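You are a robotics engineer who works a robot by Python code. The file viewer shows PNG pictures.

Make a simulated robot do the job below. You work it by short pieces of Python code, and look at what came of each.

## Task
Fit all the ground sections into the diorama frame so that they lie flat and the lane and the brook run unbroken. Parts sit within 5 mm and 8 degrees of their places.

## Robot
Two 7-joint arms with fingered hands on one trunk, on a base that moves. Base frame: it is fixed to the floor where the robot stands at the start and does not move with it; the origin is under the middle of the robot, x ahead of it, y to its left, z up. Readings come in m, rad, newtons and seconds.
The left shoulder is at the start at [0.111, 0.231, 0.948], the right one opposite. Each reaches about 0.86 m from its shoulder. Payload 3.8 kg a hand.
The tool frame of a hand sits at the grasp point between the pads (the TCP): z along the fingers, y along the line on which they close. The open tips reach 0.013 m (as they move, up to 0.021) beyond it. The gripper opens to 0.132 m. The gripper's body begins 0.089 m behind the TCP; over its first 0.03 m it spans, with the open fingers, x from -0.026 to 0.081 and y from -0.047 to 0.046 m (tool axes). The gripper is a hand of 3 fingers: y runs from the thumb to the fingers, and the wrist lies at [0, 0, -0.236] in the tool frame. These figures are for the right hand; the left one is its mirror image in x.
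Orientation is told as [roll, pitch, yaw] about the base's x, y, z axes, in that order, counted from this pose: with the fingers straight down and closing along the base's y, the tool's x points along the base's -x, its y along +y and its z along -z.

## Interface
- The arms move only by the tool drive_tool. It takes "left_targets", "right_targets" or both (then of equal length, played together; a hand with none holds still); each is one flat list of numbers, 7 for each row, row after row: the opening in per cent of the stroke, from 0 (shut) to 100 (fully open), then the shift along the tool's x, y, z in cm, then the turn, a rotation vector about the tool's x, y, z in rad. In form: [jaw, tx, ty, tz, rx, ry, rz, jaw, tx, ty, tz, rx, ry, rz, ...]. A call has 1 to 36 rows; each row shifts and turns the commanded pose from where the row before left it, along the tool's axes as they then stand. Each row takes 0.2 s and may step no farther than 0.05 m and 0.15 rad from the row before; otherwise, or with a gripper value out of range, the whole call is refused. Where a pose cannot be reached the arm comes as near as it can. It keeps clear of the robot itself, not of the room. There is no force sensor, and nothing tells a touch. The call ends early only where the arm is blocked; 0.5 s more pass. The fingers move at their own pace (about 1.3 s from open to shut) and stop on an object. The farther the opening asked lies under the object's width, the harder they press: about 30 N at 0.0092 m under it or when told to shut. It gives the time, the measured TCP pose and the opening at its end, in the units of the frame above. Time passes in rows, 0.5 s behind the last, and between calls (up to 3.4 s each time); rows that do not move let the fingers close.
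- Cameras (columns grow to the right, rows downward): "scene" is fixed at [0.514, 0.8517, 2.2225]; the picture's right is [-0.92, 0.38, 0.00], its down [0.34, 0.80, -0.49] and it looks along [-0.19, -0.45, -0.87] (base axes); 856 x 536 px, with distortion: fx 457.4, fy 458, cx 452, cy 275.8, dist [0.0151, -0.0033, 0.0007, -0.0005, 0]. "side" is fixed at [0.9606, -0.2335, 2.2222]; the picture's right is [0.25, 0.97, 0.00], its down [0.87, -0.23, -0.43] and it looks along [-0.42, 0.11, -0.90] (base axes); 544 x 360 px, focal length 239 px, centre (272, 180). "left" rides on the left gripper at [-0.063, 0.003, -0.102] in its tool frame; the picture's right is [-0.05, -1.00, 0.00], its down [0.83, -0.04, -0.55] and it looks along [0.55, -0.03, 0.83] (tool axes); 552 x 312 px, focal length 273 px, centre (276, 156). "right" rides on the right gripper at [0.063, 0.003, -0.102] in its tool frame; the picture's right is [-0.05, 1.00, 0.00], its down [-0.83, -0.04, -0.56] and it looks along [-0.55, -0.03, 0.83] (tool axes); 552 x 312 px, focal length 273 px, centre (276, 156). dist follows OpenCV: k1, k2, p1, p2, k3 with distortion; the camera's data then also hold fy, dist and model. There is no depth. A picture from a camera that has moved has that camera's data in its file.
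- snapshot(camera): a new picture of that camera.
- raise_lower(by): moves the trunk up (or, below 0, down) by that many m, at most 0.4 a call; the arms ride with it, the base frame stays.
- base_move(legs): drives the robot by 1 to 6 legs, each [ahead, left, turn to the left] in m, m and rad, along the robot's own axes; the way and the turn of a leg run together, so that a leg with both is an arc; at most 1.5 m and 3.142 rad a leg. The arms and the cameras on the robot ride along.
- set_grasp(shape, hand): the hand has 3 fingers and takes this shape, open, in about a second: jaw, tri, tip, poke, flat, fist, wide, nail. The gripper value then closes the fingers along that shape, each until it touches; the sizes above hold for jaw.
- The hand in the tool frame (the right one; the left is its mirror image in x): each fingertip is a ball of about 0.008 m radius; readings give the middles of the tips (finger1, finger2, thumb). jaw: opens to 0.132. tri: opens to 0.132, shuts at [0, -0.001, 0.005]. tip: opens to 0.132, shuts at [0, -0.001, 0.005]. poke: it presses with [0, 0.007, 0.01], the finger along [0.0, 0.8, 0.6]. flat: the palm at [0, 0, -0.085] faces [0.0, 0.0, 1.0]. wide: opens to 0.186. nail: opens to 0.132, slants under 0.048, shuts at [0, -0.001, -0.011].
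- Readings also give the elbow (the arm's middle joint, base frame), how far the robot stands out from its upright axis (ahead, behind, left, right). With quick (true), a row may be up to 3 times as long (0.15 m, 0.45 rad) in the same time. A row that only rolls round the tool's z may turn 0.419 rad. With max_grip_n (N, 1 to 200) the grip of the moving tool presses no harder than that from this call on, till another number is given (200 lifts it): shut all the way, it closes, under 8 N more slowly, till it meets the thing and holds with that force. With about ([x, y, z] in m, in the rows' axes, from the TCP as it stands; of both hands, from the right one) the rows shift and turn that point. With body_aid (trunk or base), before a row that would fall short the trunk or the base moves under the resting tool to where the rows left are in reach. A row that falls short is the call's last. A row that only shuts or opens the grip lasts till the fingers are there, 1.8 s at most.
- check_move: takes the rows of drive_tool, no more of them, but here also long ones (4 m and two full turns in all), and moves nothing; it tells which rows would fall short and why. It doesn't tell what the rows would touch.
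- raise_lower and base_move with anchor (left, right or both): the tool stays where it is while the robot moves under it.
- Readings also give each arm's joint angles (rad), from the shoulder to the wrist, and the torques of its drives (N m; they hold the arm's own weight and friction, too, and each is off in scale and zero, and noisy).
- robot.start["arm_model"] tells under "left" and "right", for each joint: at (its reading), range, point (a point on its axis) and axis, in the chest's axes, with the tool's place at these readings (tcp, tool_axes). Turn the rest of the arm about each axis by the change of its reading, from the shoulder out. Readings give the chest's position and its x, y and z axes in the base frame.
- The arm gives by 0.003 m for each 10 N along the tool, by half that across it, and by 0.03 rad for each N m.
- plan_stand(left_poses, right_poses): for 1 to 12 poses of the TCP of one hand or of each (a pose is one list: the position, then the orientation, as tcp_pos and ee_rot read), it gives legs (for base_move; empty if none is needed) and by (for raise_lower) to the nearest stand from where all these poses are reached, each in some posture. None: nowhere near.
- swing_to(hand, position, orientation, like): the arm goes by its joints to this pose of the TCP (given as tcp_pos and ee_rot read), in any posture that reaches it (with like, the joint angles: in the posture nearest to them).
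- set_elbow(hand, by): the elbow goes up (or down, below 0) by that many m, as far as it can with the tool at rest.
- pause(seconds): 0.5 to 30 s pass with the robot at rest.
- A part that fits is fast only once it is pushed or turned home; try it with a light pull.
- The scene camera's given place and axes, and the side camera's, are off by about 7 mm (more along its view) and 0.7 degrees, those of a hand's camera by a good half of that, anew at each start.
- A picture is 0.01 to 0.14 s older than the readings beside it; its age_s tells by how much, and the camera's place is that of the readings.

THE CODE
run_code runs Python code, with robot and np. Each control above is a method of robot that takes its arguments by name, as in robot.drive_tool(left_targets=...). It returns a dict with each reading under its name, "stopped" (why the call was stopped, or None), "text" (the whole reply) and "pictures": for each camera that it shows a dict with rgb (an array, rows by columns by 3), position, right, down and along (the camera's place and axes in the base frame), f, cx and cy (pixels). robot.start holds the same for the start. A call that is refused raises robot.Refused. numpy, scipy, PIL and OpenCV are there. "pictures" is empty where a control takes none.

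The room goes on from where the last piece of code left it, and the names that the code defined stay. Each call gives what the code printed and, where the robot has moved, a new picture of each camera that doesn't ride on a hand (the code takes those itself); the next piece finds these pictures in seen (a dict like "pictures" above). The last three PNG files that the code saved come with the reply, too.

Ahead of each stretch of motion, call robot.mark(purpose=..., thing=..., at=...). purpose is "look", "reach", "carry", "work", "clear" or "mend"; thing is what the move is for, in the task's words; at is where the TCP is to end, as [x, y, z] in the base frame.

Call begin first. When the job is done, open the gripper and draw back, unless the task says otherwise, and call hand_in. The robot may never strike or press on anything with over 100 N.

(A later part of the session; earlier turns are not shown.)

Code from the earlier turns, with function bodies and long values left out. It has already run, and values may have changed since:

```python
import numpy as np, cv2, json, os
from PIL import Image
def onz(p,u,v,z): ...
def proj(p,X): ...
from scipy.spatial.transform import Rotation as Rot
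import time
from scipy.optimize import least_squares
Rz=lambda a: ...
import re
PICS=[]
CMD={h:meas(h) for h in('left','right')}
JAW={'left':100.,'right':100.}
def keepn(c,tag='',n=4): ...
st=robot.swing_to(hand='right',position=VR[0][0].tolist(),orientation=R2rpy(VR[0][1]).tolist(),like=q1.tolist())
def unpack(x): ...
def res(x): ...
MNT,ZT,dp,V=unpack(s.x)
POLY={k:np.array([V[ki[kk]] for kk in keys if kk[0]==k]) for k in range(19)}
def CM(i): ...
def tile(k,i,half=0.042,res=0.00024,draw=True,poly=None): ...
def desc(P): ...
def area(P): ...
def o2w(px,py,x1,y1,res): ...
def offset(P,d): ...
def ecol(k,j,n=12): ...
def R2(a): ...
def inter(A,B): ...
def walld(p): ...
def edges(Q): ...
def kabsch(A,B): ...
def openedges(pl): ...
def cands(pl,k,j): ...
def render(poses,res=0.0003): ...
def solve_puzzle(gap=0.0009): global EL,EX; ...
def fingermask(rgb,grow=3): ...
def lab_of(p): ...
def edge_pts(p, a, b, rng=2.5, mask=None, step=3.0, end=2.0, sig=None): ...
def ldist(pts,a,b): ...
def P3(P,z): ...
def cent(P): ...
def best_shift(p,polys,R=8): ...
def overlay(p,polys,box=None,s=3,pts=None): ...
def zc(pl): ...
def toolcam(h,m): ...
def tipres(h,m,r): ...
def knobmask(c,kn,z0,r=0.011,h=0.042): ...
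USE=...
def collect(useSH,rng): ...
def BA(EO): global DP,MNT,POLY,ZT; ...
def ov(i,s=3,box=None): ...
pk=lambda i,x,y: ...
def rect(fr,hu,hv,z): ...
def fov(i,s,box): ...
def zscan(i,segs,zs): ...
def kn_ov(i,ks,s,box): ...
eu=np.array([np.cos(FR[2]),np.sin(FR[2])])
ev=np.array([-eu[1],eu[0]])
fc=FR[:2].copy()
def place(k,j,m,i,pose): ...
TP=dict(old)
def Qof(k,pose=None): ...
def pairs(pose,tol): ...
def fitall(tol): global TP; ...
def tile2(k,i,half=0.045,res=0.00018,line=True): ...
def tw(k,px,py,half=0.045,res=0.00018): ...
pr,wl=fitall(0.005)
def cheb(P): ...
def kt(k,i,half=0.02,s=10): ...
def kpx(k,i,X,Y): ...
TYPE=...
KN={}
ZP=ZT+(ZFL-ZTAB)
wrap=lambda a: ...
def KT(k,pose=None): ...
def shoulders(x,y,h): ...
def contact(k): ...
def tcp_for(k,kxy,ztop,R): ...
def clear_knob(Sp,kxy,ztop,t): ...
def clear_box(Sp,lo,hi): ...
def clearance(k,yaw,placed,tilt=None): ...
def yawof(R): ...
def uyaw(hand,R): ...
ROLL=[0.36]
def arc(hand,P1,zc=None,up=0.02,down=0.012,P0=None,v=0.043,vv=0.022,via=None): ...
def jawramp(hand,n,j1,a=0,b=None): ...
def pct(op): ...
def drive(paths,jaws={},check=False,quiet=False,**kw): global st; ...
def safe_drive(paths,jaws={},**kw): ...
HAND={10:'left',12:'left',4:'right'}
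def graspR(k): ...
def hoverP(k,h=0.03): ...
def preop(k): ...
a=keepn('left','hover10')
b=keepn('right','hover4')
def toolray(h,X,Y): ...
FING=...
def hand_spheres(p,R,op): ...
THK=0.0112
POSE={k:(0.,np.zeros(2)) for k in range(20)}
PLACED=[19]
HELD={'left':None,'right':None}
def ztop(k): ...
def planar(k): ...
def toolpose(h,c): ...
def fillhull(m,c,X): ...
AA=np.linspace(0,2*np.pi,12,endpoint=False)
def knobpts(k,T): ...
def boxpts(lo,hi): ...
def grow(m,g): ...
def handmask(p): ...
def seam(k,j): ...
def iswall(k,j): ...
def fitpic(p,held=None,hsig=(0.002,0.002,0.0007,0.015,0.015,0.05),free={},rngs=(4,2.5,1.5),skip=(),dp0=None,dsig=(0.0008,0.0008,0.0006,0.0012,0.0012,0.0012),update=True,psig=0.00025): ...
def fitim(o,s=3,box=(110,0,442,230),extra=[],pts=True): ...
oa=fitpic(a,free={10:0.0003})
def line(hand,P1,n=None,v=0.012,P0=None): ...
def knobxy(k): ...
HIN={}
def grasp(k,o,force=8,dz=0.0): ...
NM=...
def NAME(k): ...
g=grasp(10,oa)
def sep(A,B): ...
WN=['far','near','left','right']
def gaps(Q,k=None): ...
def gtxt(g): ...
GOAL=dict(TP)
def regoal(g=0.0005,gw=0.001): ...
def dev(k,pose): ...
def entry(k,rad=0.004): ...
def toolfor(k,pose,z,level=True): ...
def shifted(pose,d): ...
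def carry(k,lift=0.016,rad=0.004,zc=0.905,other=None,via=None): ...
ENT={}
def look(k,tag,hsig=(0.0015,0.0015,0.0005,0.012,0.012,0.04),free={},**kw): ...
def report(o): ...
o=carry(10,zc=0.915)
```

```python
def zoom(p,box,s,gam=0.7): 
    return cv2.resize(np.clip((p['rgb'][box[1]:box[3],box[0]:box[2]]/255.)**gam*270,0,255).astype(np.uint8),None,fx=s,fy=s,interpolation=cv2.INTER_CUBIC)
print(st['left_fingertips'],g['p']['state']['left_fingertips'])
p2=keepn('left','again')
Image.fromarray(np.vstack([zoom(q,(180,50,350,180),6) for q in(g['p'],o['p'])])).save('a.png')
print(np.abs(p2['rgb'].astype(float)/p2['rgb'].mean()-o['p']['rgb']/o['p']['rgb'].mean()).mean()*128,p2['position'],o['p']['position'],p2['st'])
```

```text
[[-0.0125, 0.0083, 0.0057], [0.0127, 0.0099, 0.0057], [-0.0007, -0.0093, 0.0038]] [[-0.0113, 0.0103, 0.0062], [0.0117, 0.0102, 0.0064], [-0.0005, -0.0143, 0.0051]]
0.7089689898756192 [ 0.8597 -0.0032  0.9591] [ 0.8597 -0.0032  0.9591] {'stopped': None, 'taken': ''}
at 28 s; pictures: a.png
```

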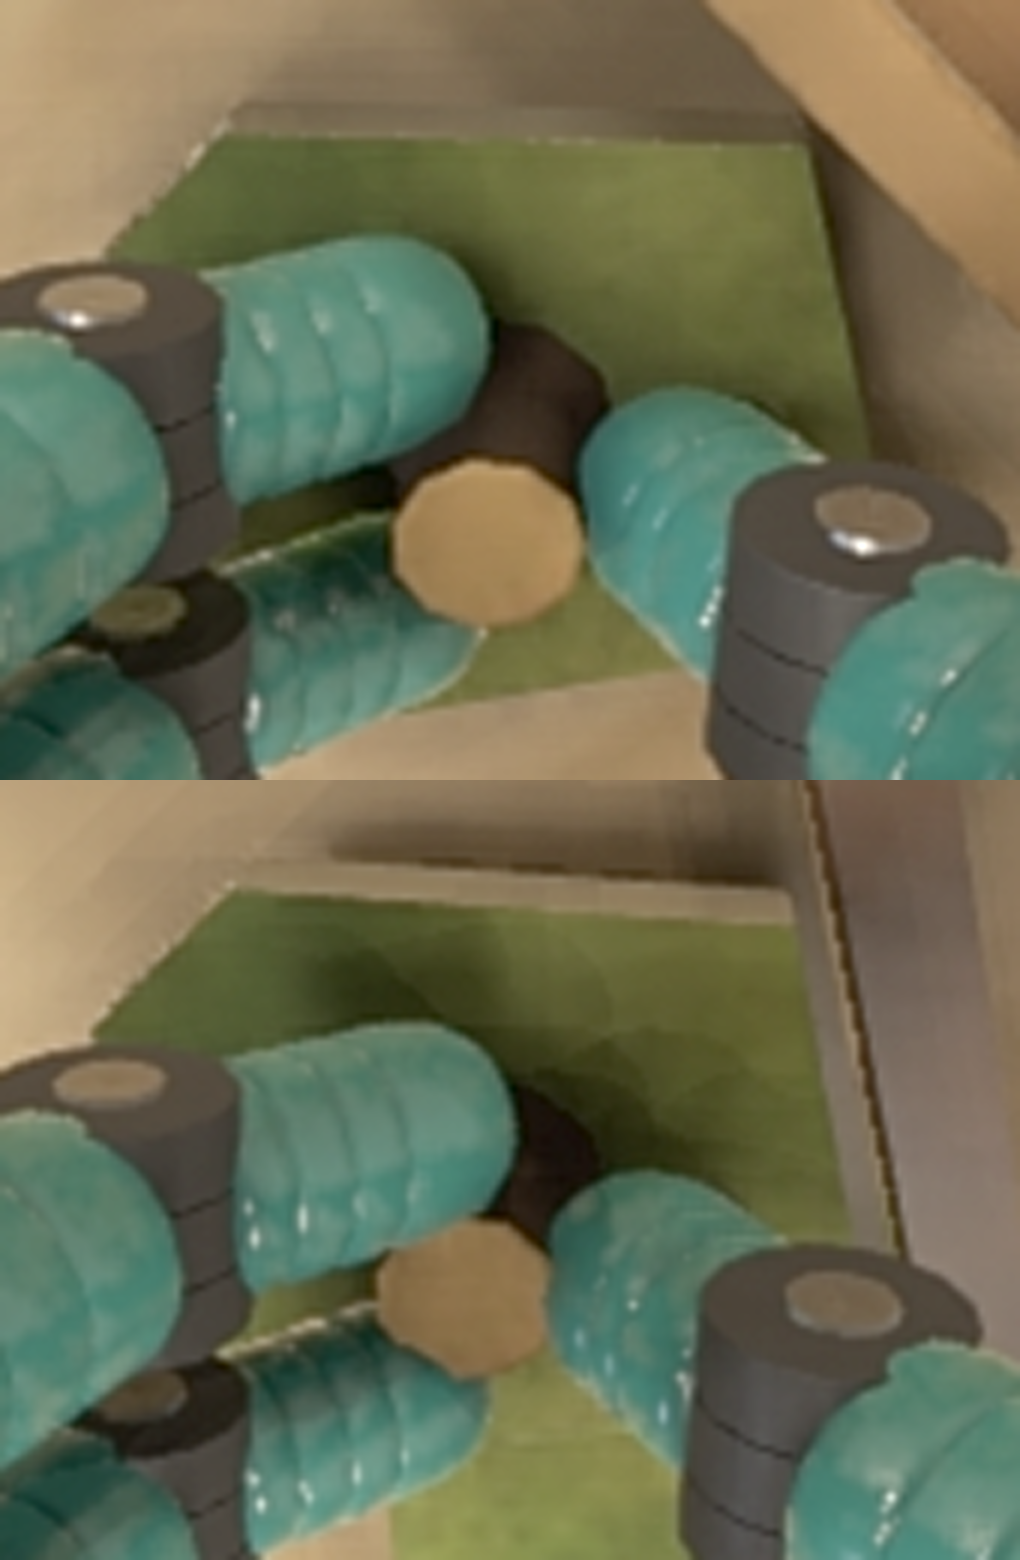

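```python
i=g['p']['id'];E=edges(Qof(10,POSE))
print(zscan(i,[E[4]],np.arange(0.805,0.823,0.0002)))
i=o['p']['id'];print(zscan(i,[edges(POLY[7])[4]],np.arange(0.805,0.823,0.0002)),zscan(i,[edges(POLY[7])[3]],np.arange(0.805,0.823,0.0002)))
i=b['id'];print(zscan(i,[edges(POLY[18])[3]],np.arange(0.805,0.823,0.0002)),zscan(i,[edges(POLY[3])[4]],np.arange(0.805,0.823,0.0002)),zscan(i,[edges(POLY[3])[5]],np.arange(0.805,0.823,0.0002)))
Image.fromarray(np.vstack([np.hstack([zoom(b,(270,190,380,290),6),zoom(b,(442,60,552,160),6)]),np.hstack([zoom(a,(250,200,360,300),6),zoom(b,(80,212,190,312),6)])])).save('a.png')
```

```text
[(0.821, 6.2)]
[(0.8058, 2.3), (0.8206, 10.6)] [(0.8106, 4.9), (0.8198, 8.7)]
[] [(0.8062, 4.4), (0.8106, 16.0), (0.812, 10.0), (0.8154, 2.2), (0.8208, 16.4), (0.8224, 4.2)] [(0.8054, 7.7), (0.8086, 3.2), (0.8112, 7.6), (0.821, 16.5)]
at 28 s; pictures: a.png
```

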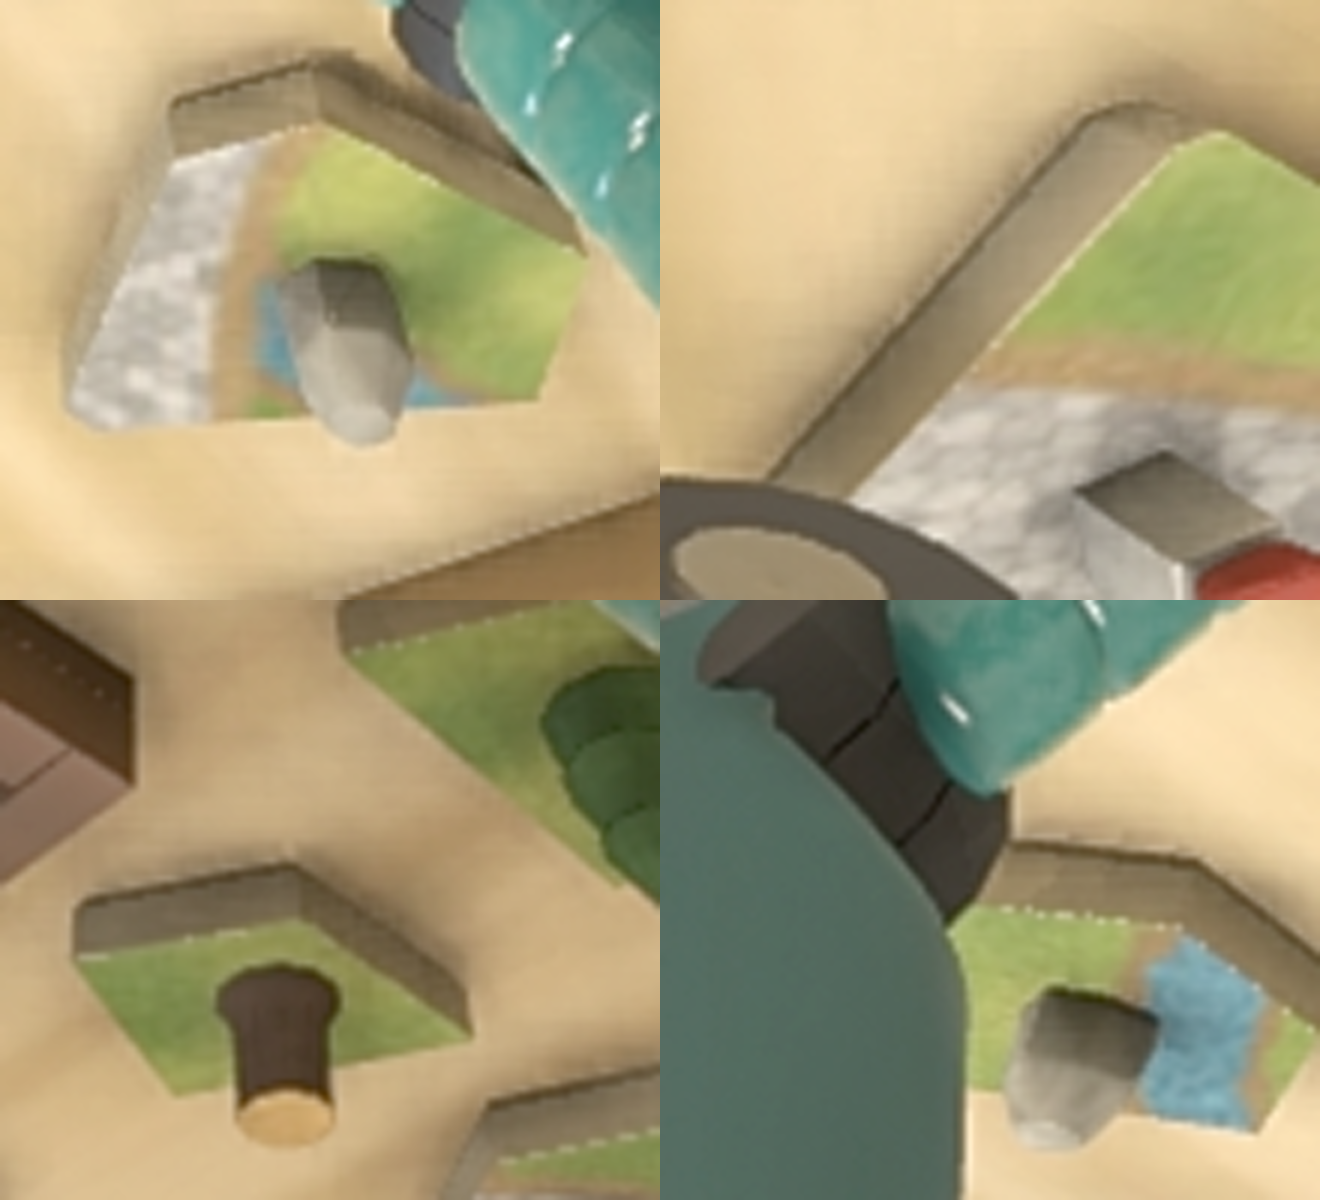

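```python
DEP=0.0097
KTOP={'stump':(0.0070,0.018),'barrel':(0.0072,0.016)}
def handcam(h):
    ct,Mt=toolcam(h,MNT[h]);return dict(position=ct,right=Mt[:,0],down=Mt[:,1],along=Mt[:,2],f=272.7,cx=275.5,cy=155.5)
def handmask(p):
    if 'hm' in p:return p['hm']
    h=p['cam'];c=handcam(h);tips=np.array(p['state'][h+'_fingertips']);op=max(0,tips[:2,1].mean()-tips[2,1]-0.017)
    Sp=hand_spheres(np.zeros(3),np.eye(3),op);Sp[:,3]-=0.0008;m=np.zeros((312,552),np.uint8)
    dirs=np.array([[np.cos(a)*np.cos(b),np.sin(a)*np.cos(b),np.sin(b)] for a in AA for b in(-1.2,-0.6,0,0.6,1.2)]);n=len(FING[1])
    for f in range(3):
        for i in range(n-1): fillhull(m,c,np.vstack([s[:3]+dirs*s[3] for s in Sp[f*n+i:f*n+i+2]]))
    f=cv2.GaussianBlur(p['rgb'],(0,0),0.8).astype(float);r,g,b=f[...,0],f[...,1],f[...,2]
    col=((g>r*1.25+3)&(b>r*1.15+3)&(b>g*0.72)&(b<g*1.05))|((f.max(-1)<90)&(f.max(-1)-f.min(-1)<14)&(b>0.8*g))
    col=cv2.morphologyEx(col.astype(np.uint8),cv2.MORPH_OPEN,np.ones((3,3),np.uint8))>0
    p['hm0']=(cv2.erode(m,np.ones((5,5),np.uint8))>0)|(col&grow(m,9));p['hm']=grow(p['hm0'],3);return p['hm']
def heldfeat(k,H,c):
    R,t=H;P=POLY[k];F=[]
    for j,(a,b) in enumerate(edges(P)):
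        F.append(('t',j,np.r_[a,0],np.r_[b,0]));d=(b-a)/np.linalg.norm(b-a);n=np.r_[-d[1],d[0],0];m=np.r_[(a+b)/2,0]
        if (R@n)@(c['position']-(R@m+t))>0:
            A,B,M=proj(c,np.array([np.r_[a,0],np.r_[b,0],m-[0,0,DEP]])@R.T+t)
            if abs(ldist(M,A,B))>4:F.append(('b',j,np.r_[a,-DEP],np.r_[b,-DEP]))
    if TYPE[k] in KTOP:
        r,hh=KTOP[TYPE[k]];a=np.linspace(0,2*np.pi,11);X=np.c_[KN[k][0]+r*1.03*np.cos(a),KN[k][1]+r*1.03*np.sin(a),np.full(11,hh)]
        F+=[('k',j,X[j],X[j+1]) for j in range(10)]
    return F
def fit_held(p,k,H0,coarse=True,sig=(0.002,0.002,0.004,0.03,0.03,0.08),zr=(-0.001,0.0071),xyr=0.003,yr=0.1,drop=()):
    h=p['cam'];c=handcam(h);hm=handmask(p);lab=lab_of(p);kc=np.r_[KN[k],0.0097]
    def Hof(x):
        R=Rot.from_rotvec(x[3:]).as_matrix()@H0[0];return R,H0[0]@kc+H0[1]+x[:3]-R@kc
    def masks(H):
        mk=np.zeros((312,552),np.uint8);fillhull(mk,c,knobpts(k,H));return hm|grow(mk,1)
    x=np.zeros(6)
    if coarse:
        L=cv2.GaussianBlur(lab,(0,0),0.8);gx=cv2.Sobel(L,cv2.CV_32F,1,0)/8;gy=cv2.Sobel(L,cv2.CV_32F,0,1)/8;F=heldfeat(k,H0,c);X=[];Nn=[];W=[];m0=grow(masks(H0),3)
        for ty,j,A,B in F:
            if (ty,j) in drop:continue
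            a,b=proj(c,np.array([A,B])@H0[0].T+H0[1]);Ln=np.linalg.norm(b-a);d=(b-a)/Ln
            for s in (np.arange(1.5,Ln-1,3)/Ln):
                q=(a+s*(b-a)).round().astype(int)
                if 0<=q[0]<552 and 0<=q[1]<312 and not(hm if ty=='k' else m0)[q[1],q[0]]:X.append(A+s*(B-A));Nn.append([-d[1],d[0]]);W.append(dict(t=1,b=0.4,k=0.6)[ty])
        X=np.array(X);Nn=np.array(Nn);W=np.array(W);g1=np.arange(-xyr,xyr+1e-6,0.0005);G=np.array(np.meshgrid(g1,g1,np.arange(*zr,0.001))).reshape(3,-1).T;best=(-1,)
        for yw in np.arange(-yr,yr+1e-3,0.0167):
            R,t=Hof(np.r_[0,0,0,0,0,yw]);uv=proj(c,(X@R.T+t)[None]+G[:,None]).astype(np.float32)
            gg=cv2.remap(gx,uv[...,0],uv[...,1],cv2.INTER_LINEAR)*Nn[:,:1]+cv2.remap(gy,uv[...,0],uv[...,1],cv2.INTER_LINEAR)*Nn[:,1:]
            s=(np.minimum(np.linalg.norm(gg*[0.7,1.3,1.1],axis=2),8)**0.7*W).sum(1)/W.sum()*(1-0.01*((G/np.array(sig[:3]))**2).sum(1));i=s.argmax()
            if s[i]>best[0]:best=(s[i],np.r_[G[i],0,0,yw])
        x=best[1]
    for rng in(2.5,1.8,1.3):
        H=Hof(x);m=masks(H);obs=[]
        for ty,j,A,B in heldfeat(k,H,c):
            if (ty,j) in drop:continue
            a,b=proj(c,np.array([A,B])@H[0].T+H[1]);q=edge_pts(p,a,b,rng,hm if ty=='k' else m,step=2.5,end=2 if ty!='k' else 2.2)
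            if len(q)>(ty!='k'):obs.append((ty,j,A,B,q))
        def res(x,raw=False):
            R,t=Hof(x);r=[ldist(q,*proj(c,np.array([A,B])@R.T+t)) for ty,j,A,B,q in obs]
            if raw:return r
            fs=0.25*rng+0.1;return np.r_[np.concatenate([np.sign(e)*np.sqrt(2*np.log1p((e/fs)**2/2))*fs/np.sqrt(0.25**2+len(e)*dict(t=0.2,b=0.5,k=0.9)[o[0]]**2) for e,o in zip(r,obs)]),x/np.array(sig)]
        s=least_squares(res,x,x_scale=np.array(sig),max_nfev=20);x=s.x
    cov=np.linalg.inv(s.jac.T@s.jac);H=Hof(x);rr=res(x,True)
    txt='held d %s sd %s %s'%((x*1000).round(1),(np.sqrt(np.diag(cov))*1000).round(1),' '.join('%s%d:%d/%.1f'%(o[0],o[1],len(o[4]),np.median(e)) for o,e in zip(obs,rr) if o[0]!='k'))
    return dict(H=H,x=x,cov=cov,obs=obs,txt=txt,c=c,p=p,k=k)
def heldim(f,s=6,box=(170,20,380,190)):
    im=zoom(f['p'],(0,0,552,312),s).copy();c=f['c'];R,t=f['H'];px=lambda q:tuple((((q+.5)*s-.5)*16).round().astype(int).tolist())
    for ty,j,A,B,q in f['obs']:
        a,b=proj(c,np.array([A,B])@R.T+t);d=(b-a)/np.linalg.norm(b-a)
        for e in q: cv2.circle(im,px(a+d*((e-a)@d)),16,dict(t=(255,0,255),b=(0,0,255),k=(255,0,0))[ty],-1,cv2.LINE_AA,4)
    for v in proj(c,P3(POLY[f['k']],0)@R.T+t):cv2.circle(im,px(v),50,(255,255,0),1,cv2.LINE_AA,4)
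    return im[box[1]*s:box[3]*s,box[0]*s:box[2]*s]
for q in(g['p'],o['p']):q.pop('hm',None)
tp,tR=g['tool'];T=g['Ts'][10];Hg=(tR.T@T[0],tR.T@(T[1]-tp))
t=time.time();f1=fit_held(g['p'],10,Hg);f2=fit_held(o['p'],10,Hg);print(f1['txt']);print(f2['txt'],time.time()-t)
Image.fromarray(np.vstack([heldim(f,5,(170,40,380,190)) for f in(f1,f2)])).save('a.png')
```

```text
held d [  0.   -0.   -0.6 -12.7 -23.8  -0.6] sd [ 0.1  0.1  0.4 11.5  6.9  6.3] t0:19/0.0 t3:13/-0.0 t4:37/-0.0 b4:5/1.1 t5:23/-0.0
held d [  0.9   1.3   5.5  44.5 -27.2  32.2] sd [ 0.2  0.2  0.5 14.  15.2  6. ] t2:3/0.2 t3:12/-0.1 t4:35/0.0 b4:33/0.5 t5:24/0.0 1.721132516860962
at 28 s; pictures: a.png
```

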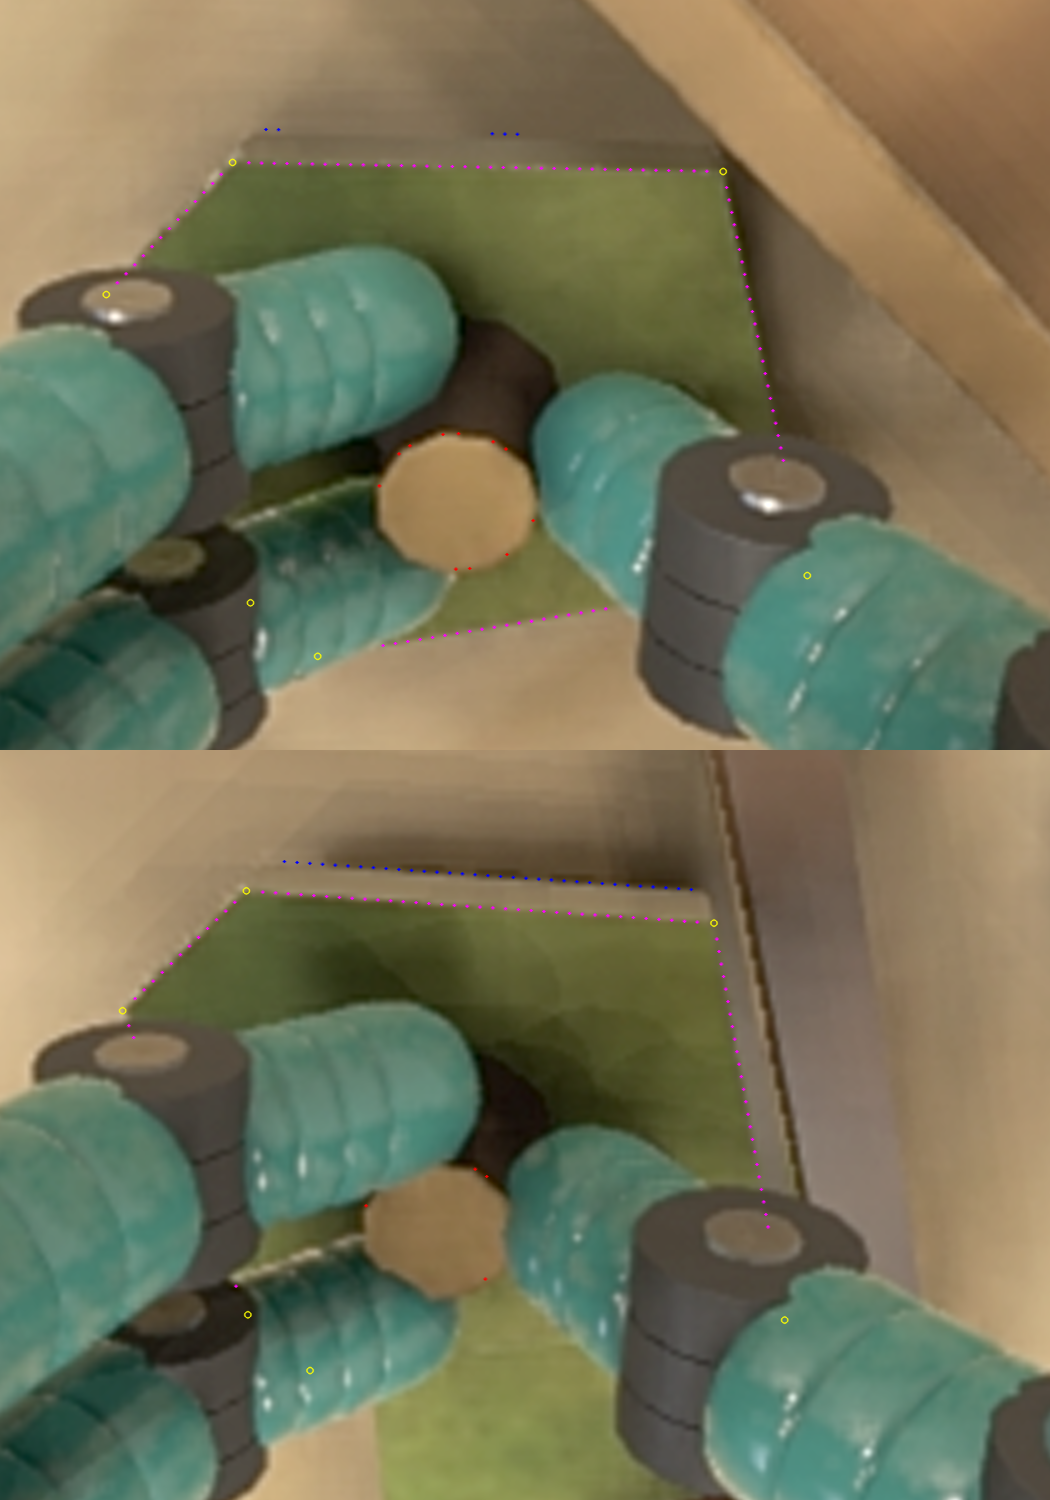

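```python
SURV={k:[i for i in USE if k in USE[i] and i>2] for k in range(19)}
NOEDGE={(13,0),(17,3)}
def refine_poly(k,extra,knobpic=None,show=True):
    """extra: list of (picture, (th,t)) with the section flat on the board"""
    items=[(PICS[i],(0.,np.zeros(2))) for i in SURV[k]]+list(extra);P0=POLY[k].copy();n=len(P0);c0=P0.mean(0)
    x=np.r_[P0.ravel(),np.zeros(3*len(items))];cs=[CM(p['id'] if 'id' in p else PICS.index(p)) for p,_ in items]
    def world(x,m,P):
        th,t=items[m][1];d=x[2*n+3*m:2*n+3*m+3];return P3(((P-c0)@R2(d[2]).T+c0+d[:2])@R2(th).T+t,ZT)
    for rng in(2.2,1.4):
        obs=[]
        for m,(p,ps) in enumerate(items):
            close=p['id']>9;mk=np.zeros((312,552),np.uint8);fillhull(mk,cs[m],knobpts(k,(Rz(ps[0]),np.r_[ps[1],ZT])));mask=(handmask(p) if close else p['fm'])|grow(mk,1)
            for j,(a,b) in enumerate(edges(proj(cs[m],world(x,m,x[:2*n].reshape(-1,2))))):
                if not close and (k,j) in NOEDGE:continue
                q=edge_pts(p,a,b,rng if close else 1.2,mask,step=2.5,end=1.8)
                if len(q):obs.append((m,j,q))
        def res(x,raw=False):
            uv=[proj(cs[m],world(x,m,x[:2*n].reshape(-1,2))) for m in range(len(items))];r=[ldist(q,uv[m][j],uv[m][(j+1)%n]) for m,j,q in obs]
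            if raw:return r
            return np.r_[np.concatenate([np.sign(e)*np.sqrt(2*np.log1p((e/0.4)**2/2))*0.4/np.sqrt(0.25**2+len(e)*0.15**2) for e in r]),(x[:2*n]-P0.ravel())/0.0006,x[2*n:]/np.tile([0.0004,0.0004,0.01],len(items))]
        x=least_squares(res,x,x_scale=1e-3,max_nfev=15).x
    P=x[:2*n].reshape(-1,2);print('P%d vertex change mm'%k,np.linalg.norm(P-P0,axis=1).round(4)*1000,'| close res',[(j,len(q),round(float(np.median(e)),1)) for (m,j,q),e in zip(obs,res(x,True)) if m>=len(SURV[k])]);POLY[k]=P
    if TYPE[k] in KTOP and extra:
        m=len(SURV[k]);p=items[m][0];r,hh=KTOP[TYPE[k]];a=np.linspace(0,2*np.pi,11);y=np.r_[KN[k],r*1.03]
        def circ(y): return proj(cs[m],world(x,m,np.c_[y[0]+y[2]*np.cos(a),y[1]+y[2]*np.sin(a)])+[0,0,hh])
        for rng in(3,2):
            uv=circ(y);ob=[(j,edge_pts(p,uv[j],uv[j+1],rng,handmask(p),step=2,end=1.5)) for j in range(10)]
            y=least_squares(lambda y:np.concatenate([ldist(q,*circ(y)[j:j+2]) for j,q in ob]),y,loss='cauchy',f_scale=0.5,x_scale=1e-3).x
        print('knob moved',((y[:2]-KN[k])*1000).round(1),'r',round(y[2]/1.03*1000,1));KN[k]=y[:2]
for i,p in enumerate(PICS):p['id']=i
a.pop('hm',None);b.pop('hm',None)
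def pose2(T): return (np.arctan2(T[0][1,0],T[0][0,0]),T[1][:2])
refine_poly(10,[(a,pose2(oa['Ts'][10])),(g['p'],pose2(g['Ts'][10]))])
f1=fit_held(g['p'],10,Hg);f2=fit_held(o['p'],10,Hg);print(f1['txt']);print(f2['txt'])
import types
def look_pic(p,k,free={},coarse=True,dp0=None,**kw):
    f=fit_held(p,k,HIN[k],coarse=coarse,**kw);HIN[k]=f['H'];print(f['txt'])
    o=fitpic(p,held=(k,*f['H']),hsig=[1e-6]*6,free=free,dp0=dp0);print(re.sub(r'\| held.*?\)\]','',o['txt']));o['f']=f;report(o);return o
def look(k,tag,**kw): return look_pic(keepn(HAND[k],'%s%d'%(tag,k)),k,**kw)
HIN[10]=Hg;o=look_pic(o['p'],10)
```

```text
P10 vertex change mm [0.  0.2 0.1 0.3 0.2 0. ] | close res [(0, 19, 0.1), (2, 6, 0.1), (3, 10, -0.1), (4, 30, 0.0), (5, 24, 0.1), (0, 19, 0.2), (3, 12, 0.0), (4, 37, 0.1), (5, 23, -0.0)]
knob moved [ 0.3 -0.6] r 7.0
held d [ 0.  -0.  -0.1 -5.6 -5.7 -0.5] sd [ 0.1  0.1  0.3 11.6  7.   6.3] t0:19/0.0 t3:12/-0.0 t4:37/0.0 b4:4/0.6 t5:23/-0.0
held d [ 0.5  1.3  4.7 25.4  0.4 33. ] sd [ 0.2  0.2  0.7 17.8 18.9  6.7] t3:12/0.1 t4:36/-0.0 b4:33/-0.1 t5:24/0.0
held d [ 0.5  1.3  4.7 25.4  0.4 33. ] sd [ 0.2  0.2  0.7 17.8 18.9  6.7] t3:12/0.1 t4:36/-0.0 b4:33/-0.1 t5:24/0.0
dp [-1.4  2.   0.6 -0.3 -1.7 -0.4] sd [0.18 0.25 0.22] 
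   vs goal u,v -3.5 3.8 th -2.0; height 11.1; tilt [-1.1  0.6] gaps 19:3.0 far:4.1 | arm err [-0.   0.8 -0.2] [-1. -1. -2.]
at 28 s; pictures: none, as the robot has not moved
```

```python
def held_target(o,pose,hgt,tiltgain=0.0):
    k=o['held'];h=HAND[k];p,R=CMD[h];Rk,tk=o['Ts'][k];kb=Rk@np.r_[KN[k],-THK/2]+tk
    D=Rz(wrap(pose[0]-o['pose'][0]))
    if tiltgain:D=D@Rot.from_rotvec(tiltgain*np.cross(Rk[:,2],[0,0,1])).as_matrix()
    want=np.r_[KT(k,{k:pose}),ZP+hgt-THK/2];tp=o['tool'][0]
    return p+(want+D@(tp-kb)-tp),D@R
def move_held(o,steps,tiltgain=0.0,hold=0):
    k=o['held'];h=HAND[k];path=[];P0=CMD[h]
    for pose,hgt,n in steps:
        P=held_target(o,pose,hgt,tiltgain);path+=line(h,P,n,P0=P0);P0=P
    path+=[path[-1]]*hold;drive({h:path})
move_held(o,[(shifted(GOAL[10],ENT[10]*0.6),0.0015,3)],tiltgain=0.6)
o=look(10,'low',zr=(-0.002,0.0021),xyr=0.0015,yr=0.034)
Image.fromarray(np.vstack([heldim(o['f'],5,(150,30,410,230))])).save('a.png')
```

```text
left t 29.1 pos [ 0.8331 -0.061   0.849 ] err [0.3 0.1 0.9] [-3. -2.  1.] open 0.0042 q [ 2.35  0.61 -1.49  1.37 -1.29  1.52  0.86]
held d [  0.    0.3   0.1 -10.5   3.4  -0.6] sd [ 0.1  0.2  0.4 15.8  8.7  6.4] t0:9/0.0 t3:12/-0.0 t4:36/-0.1 b4:7/0.4 t5:23/0.0
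dp [-1.8  1.2 -0.4  0.3 -0.5 -1.7] sd [0.19 0.26 0.26] 
   vs goal u,v -1.3 2.3 th 0.1; height 1.6; tilt [0.2 0.3] gaps 19:2.7 far:2.2 | arm err [ 0.6  1.1 -0. ] [-4. -1. -1.]
at 29 s; pictures: scene, side, a.png
```

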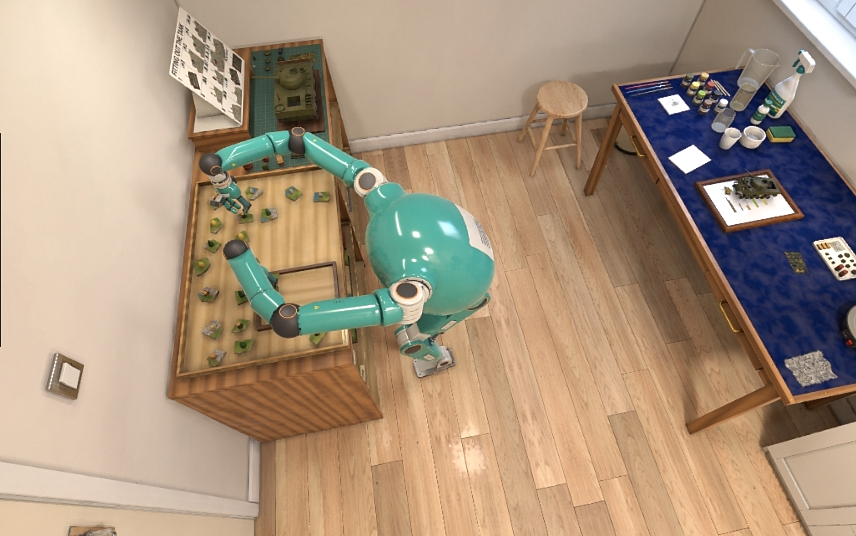

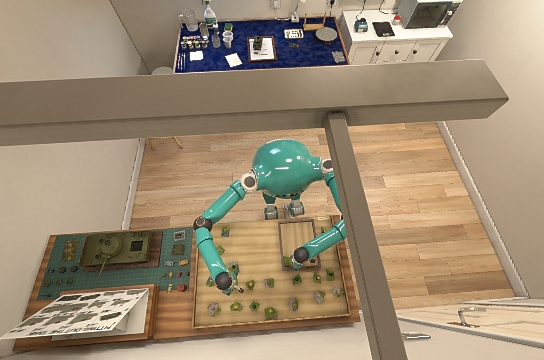

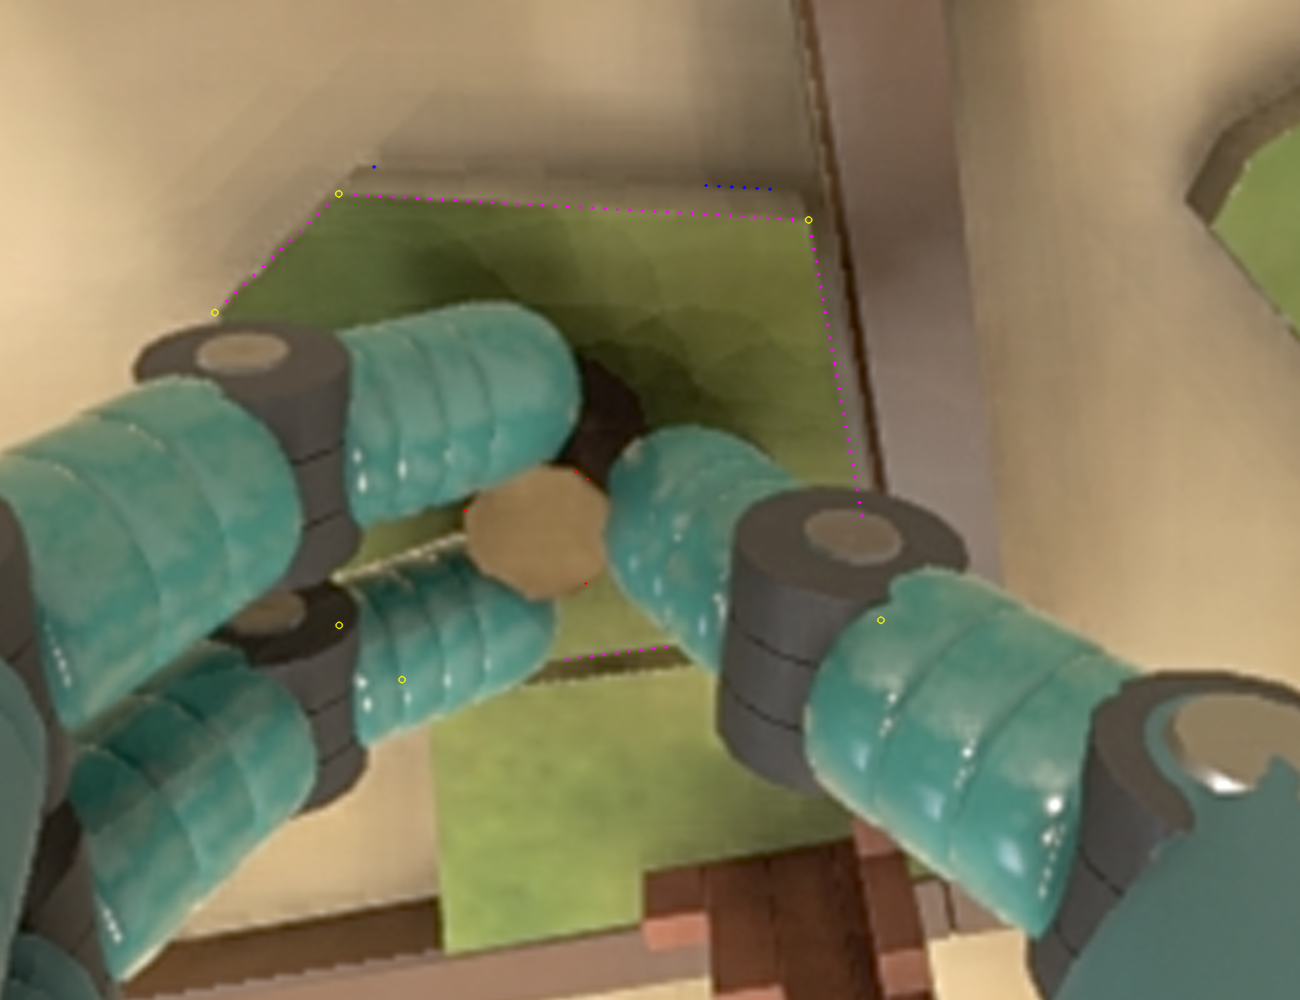

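```python
c=o['c'];w=lambda X,Y:onz(c,150+(X+.5)/5-.5,30+(Y+.5)/5-.5,ZP)[:2]
uvf=lambda q:np.round([(q-fc)@eu*1000,(q-fc)@ev*1000],1)
print('seen',[uvf(w(*q)) for q in[(530,685),(685,666),(433,740),(446,953),(640,925)]]);print('model',[uvf(q) for q in POLY[19]])
print('P10 goal',[uvf(q) for q in Qof(10,GOAL)],'P5',[uvf(q) for q in Qof(5,GOAL)])
obsF=[]
for p in(o['p'],PICS[2],PICS[0],PICS[13]):
    cc=CM(p['id']);uv=proj(cc,P3(POLY[19],ZP))
    for j in(2,3):
        m=handmask(p) if p['id']>9 else p['fm']
        q=edge_pts(p,uv[j],uv[(j+1)%4],2.5 if p['id']>9 else 1.2,m)
        if len(q):X=np.array([onz(cc,*e,ZP)[:2] for e in q]);print(p['tag'],j,(ldist(X,*edges(POLY[19])[j])*1000).round(1))
```

```text
seen [array([ 83.8, -56.7]), array([101.7, -58.2]), array([ 70.3, -61.8]), array([ 60.6, -96.5]), array([ 87. , -97.2])]
model [array([124.7, -58.7]), array([124.7, -94.6]), array([ 60.8, -94.6]), array([ 70.8, -55.7])]
P10 goal [array([125.3, -58.3]), array([ 71.5, -53.7]), array([ 67.2, -45.1]), array([68.2, -8.5]), array([83.8, -0.7]), array([125.1, -13.2])] P5 [array([ 20.5, -58.4]), array([ 26.2, -51.3]), array([ 66.2, -45.7]), array([ 70.8, -53.7]), array([ 60.2, -95.1]), array([ 38.4, -95.1])]
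low10 2 [-0.2 -0.2 -0.2 -0.3 -0.3 -0.4 -0.4 -0.4 -0.4 -0.4 -0.4 -0.4]
low10 3 [-0.3 -0.3 -0.3 -0.4 -0.3 -0.4 -0.4 -0.5 -0.6 -0.6]
stand 2 [-1.1 -1.  -1.1 -1.2 -1.2]
stand 3 [1.8 1.6 1.5 1.6 1.6 0.9]
start raised 2 [-2.1 -2.2 -2.2]
start raised 3 [2.5 2.3 2.2 2.4]
over10 2 [ 0.1  0.1 -0.1 -0.  -0.2 -0.2 -0.2 -0.2 -0.2 -0.2 -0.2]
at 29 s; pictures: none, as the robot has not moved
```

```python
fxy=lambda a,b:fc+eu*a/1000+ev*b/1000
POLY[19]=np.array([fxy(*q) for q in[(124.8,-58.85),(124.8,-94.7),(61.3,-94.7),(72.2,-54.4)]])
ZF=0.8286
def ztop(k): return ZF if k==19 else (ZP if k in PLACED else ZT)
fitall(0.005);regoal();print(dev(10,GOAL[10]),gtxt(gaps(Qof(10,GOAL),10)))
o=look_pic(o['p'],10,coarse=False)
move_held(o,[(GOAL[10],0.0016,2),(GOAL[10],0.0002,1)],hold=1)
o=look(10,'set',zr=(-0.002,0.0021),xyr=0.0015,yr=0.034)
Image.fromarray(np.vstack([heldim(o['f'],5,(150,30,410,230))])).save('a.png')
```

```text
40 18 gap [0.83013255 1.32865666] rms 0.2493506495683858
[0.3 0.1 0.1] 19:0.4 far:1.0
held d [-0.  -0.  -0.  -3.2  0.2  0.5] sd [ 0.1  0.2  0.4 15.6  8.7  6.4] t0:9/0.0 t3:12/-0.0 t4:36/-0.1 b4:7/0.4 t5:23/0.0
dp [-1.7  1.1 -0.5  0.3 -0.5 -1.4] sd [0.19 0.25 0.26] 
   vs goal u,v -1.3 2.2 th 0.4; height 1.5; tilt [0.4 0.2] gaps 19:2.7 far:2.1 | arm err [ 0.7  0.9 -0.2] [-4. -1. -0.]
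left t 30.0 pos [ 0.8349 -0.0615  0.8489] err [1.2 2.  2.1] [-4. -2. -2.] open 0.0042 q [ 2.35  0.61 -1.49  1.36 -1.29  1.52  0.85]
held d [-0.1 -0.1 -0.3 -1.3 -3.7 -4.9] sd [ 0.1  0.2  0.4 15.   8.5  6.3] t0:10/0.0 t3:12/-0.0 t4:36/-0.0 b4:5/0.6 t5:24/-0.0
dp [-1.7  0.3 -0.3  0.1 -0.5 -1.5] sd [0.19 0.26 0.25] 
   vs goal u,v -0.2 1.1 th 0.2; height 1.7; tilt [0.3 0. ] gaps 19:1.6 far:1.2 | arm err [0.5 1.9 1. ] [-4. -2. -2.]
at 30 s; pictures: scene, side, a.png
```

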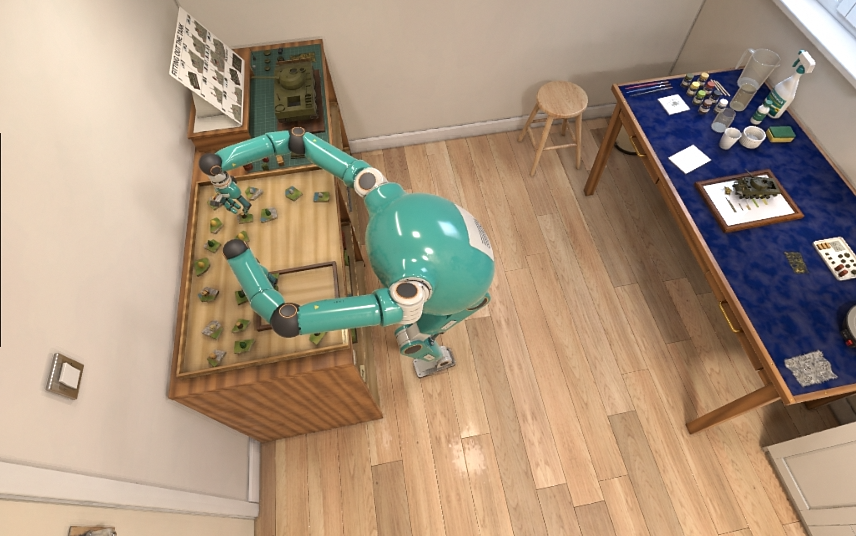

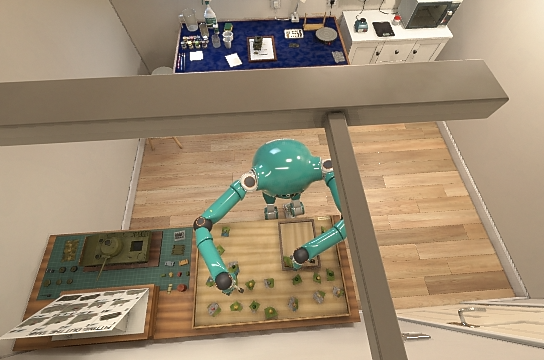

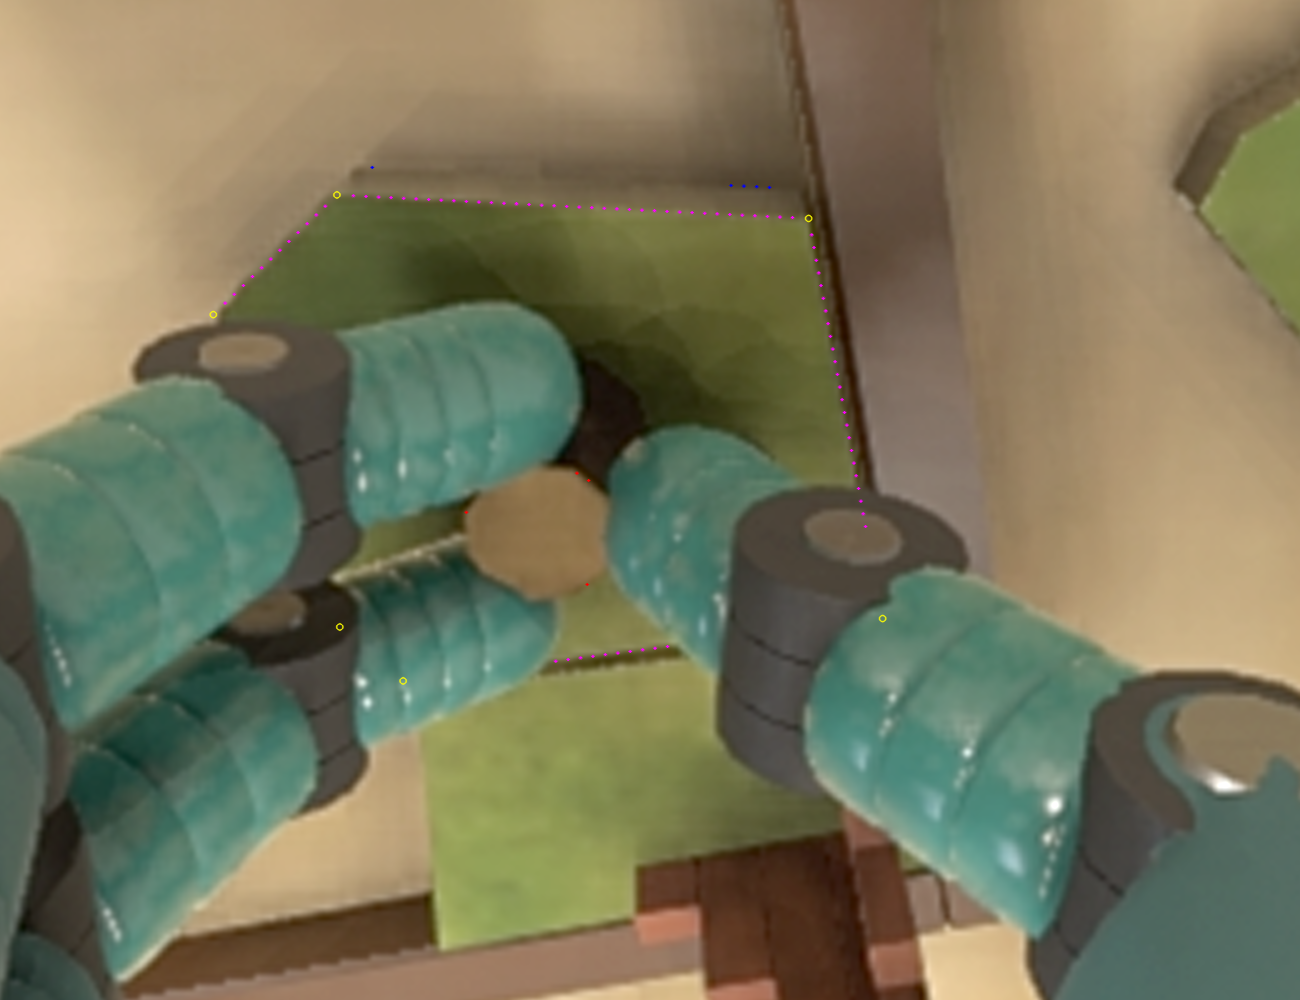

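```python
ZP=0.8286;ZFL=0.8168;THK=0.0117;report(o)
p,R=CMD['left'];d=-ev*0.0009+eu*0.0001
drive({'left':line('left',(p+np.r_[d,0.0009],R),2)})
o=look(10,'set',coarse=False)
Image.fromarray(np.vstack([heldim(o['f'],5,(150,30,410,230))])).save('a.png')
```

```text
vs goal u,v -0.2 1.1 th 0.2; height 0.1; tilt [0.3 0. ] gaps 19:1.6 far:1.2 | arm err [0.5 1.9 1. ] [-4. -2. -2.]
left t 30.7 pos [ 0.8345 -0.0635  0.8491] err [0.9 0.9 1.4] [-4. -2. -2.] open 0.0043 q [ 2.35  0.6  -1.49  1.35 -1.29  1.52  0.85]
held d [-0.3 -0.1 -1.   7.6 10.6  5.9] sd [ 0.1  0.2  0.4 14.8  8.4  6.3] t0:10/0.0 t3:12/-0.0 t4:36/-0.0 b4:9/0.5 t5:24/-0.0
dp [-1.9  0.2 -0.6  0.2 -1.   0.2] sd [0.18 0.27 0.26] 
   vs goal u,v -0.2 -0.2 th -0.1; height 1.3; tilt [0.2 0.7] gaps 19:0.2 far:1.2 | arm err [0.1 1.5 0.4] [-3. -2. -1.]
at 31 s; pictures: scene, side, a.png
```

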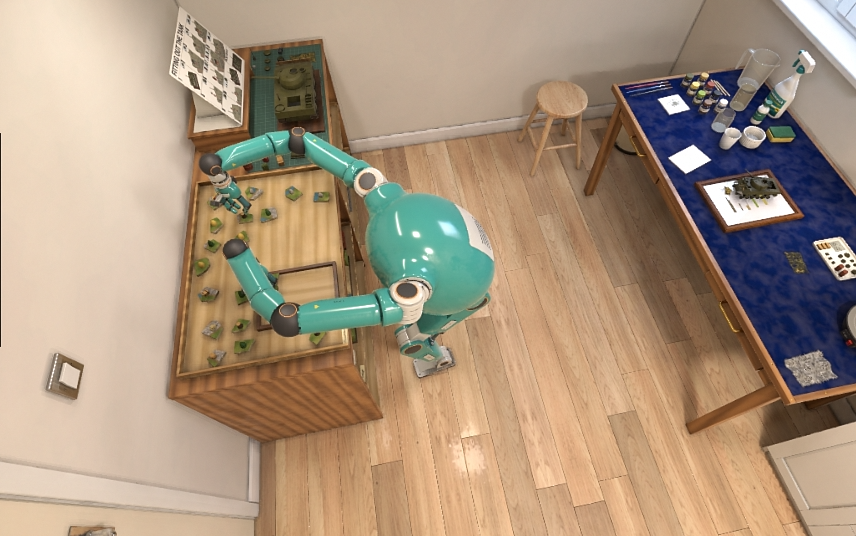

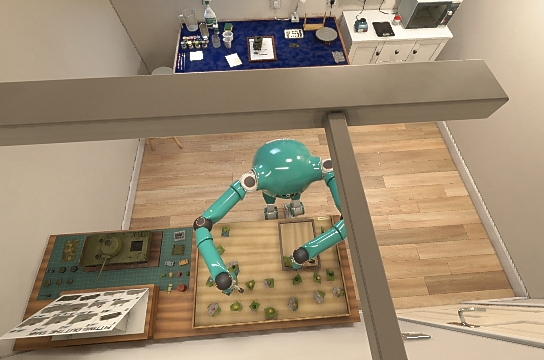

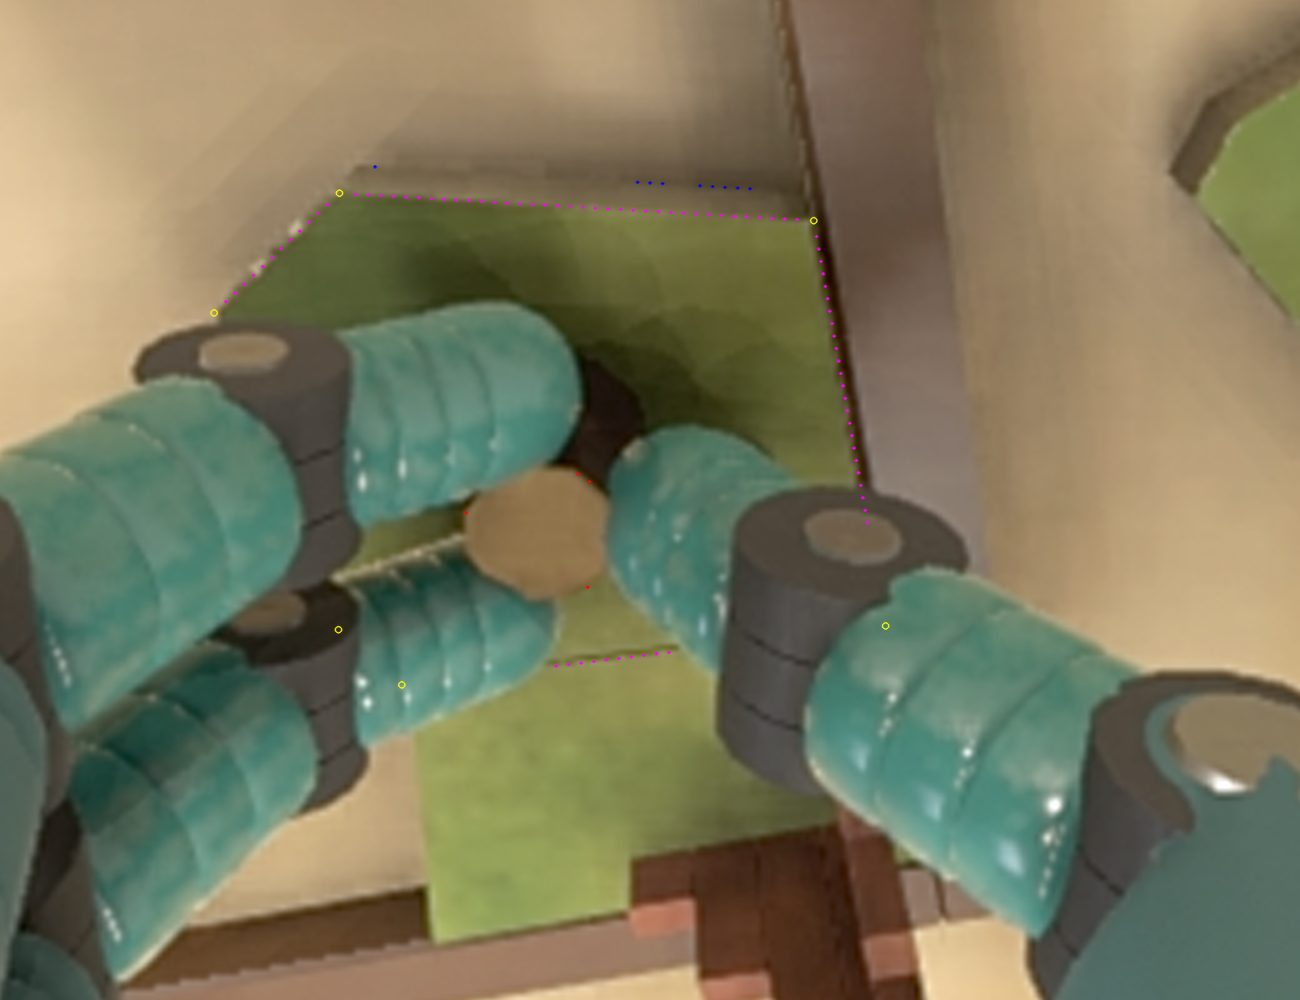

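```python
GH=0.0148
def release(k,o,extra=0.008):
    h=HAND[k];robot.mark(purpose="clear",thing=NAME(k),at=(CMD[h][0]+[0,0,0.04]).tolist())
    j=pct(contact(k)[0]+extra);drive({h:[CMD[h]]},{h:[j]},quiet=True)
    HELD[h]=None;POSE[k]=o['pose'];PLACED.append(k);p=keepn(h,'free%d'%k)
    r=fitpic(p,free={k:0.001});print('tips',st[h+'_fingertips']);print(r['txt']);print('   placed: dev',dev(k,POSE[k]),'gaps',gtxt(gaps(Qof(k,POSE),k)));return r
r=release(10,o)
Image.fromarray(fitim(r,4,(110,20,442,260))).save('a.png')
```

```text
tips [[-0.0128, 0.0171, 0.0048], [0.0117, 0.0158, 0.0056], [0.0002, -0.0178, 0.0041]]
dp [-1.2  0.   0.2  0.1 -0.2  0.8] sd [0.17 0.28 0.27] | P10 d [ 0.2 -0.9  4.9] sd [0.2 0.2 8.8] edges [(2, 3, 0.0), (3, 10, -0.0), (4, 30, 0.0)]
   placed: dev [ 0.5 -0.9  0.3] gaps 19:-0.5 far:0.8
at 32 s; pictures: scene, side, a.png
```

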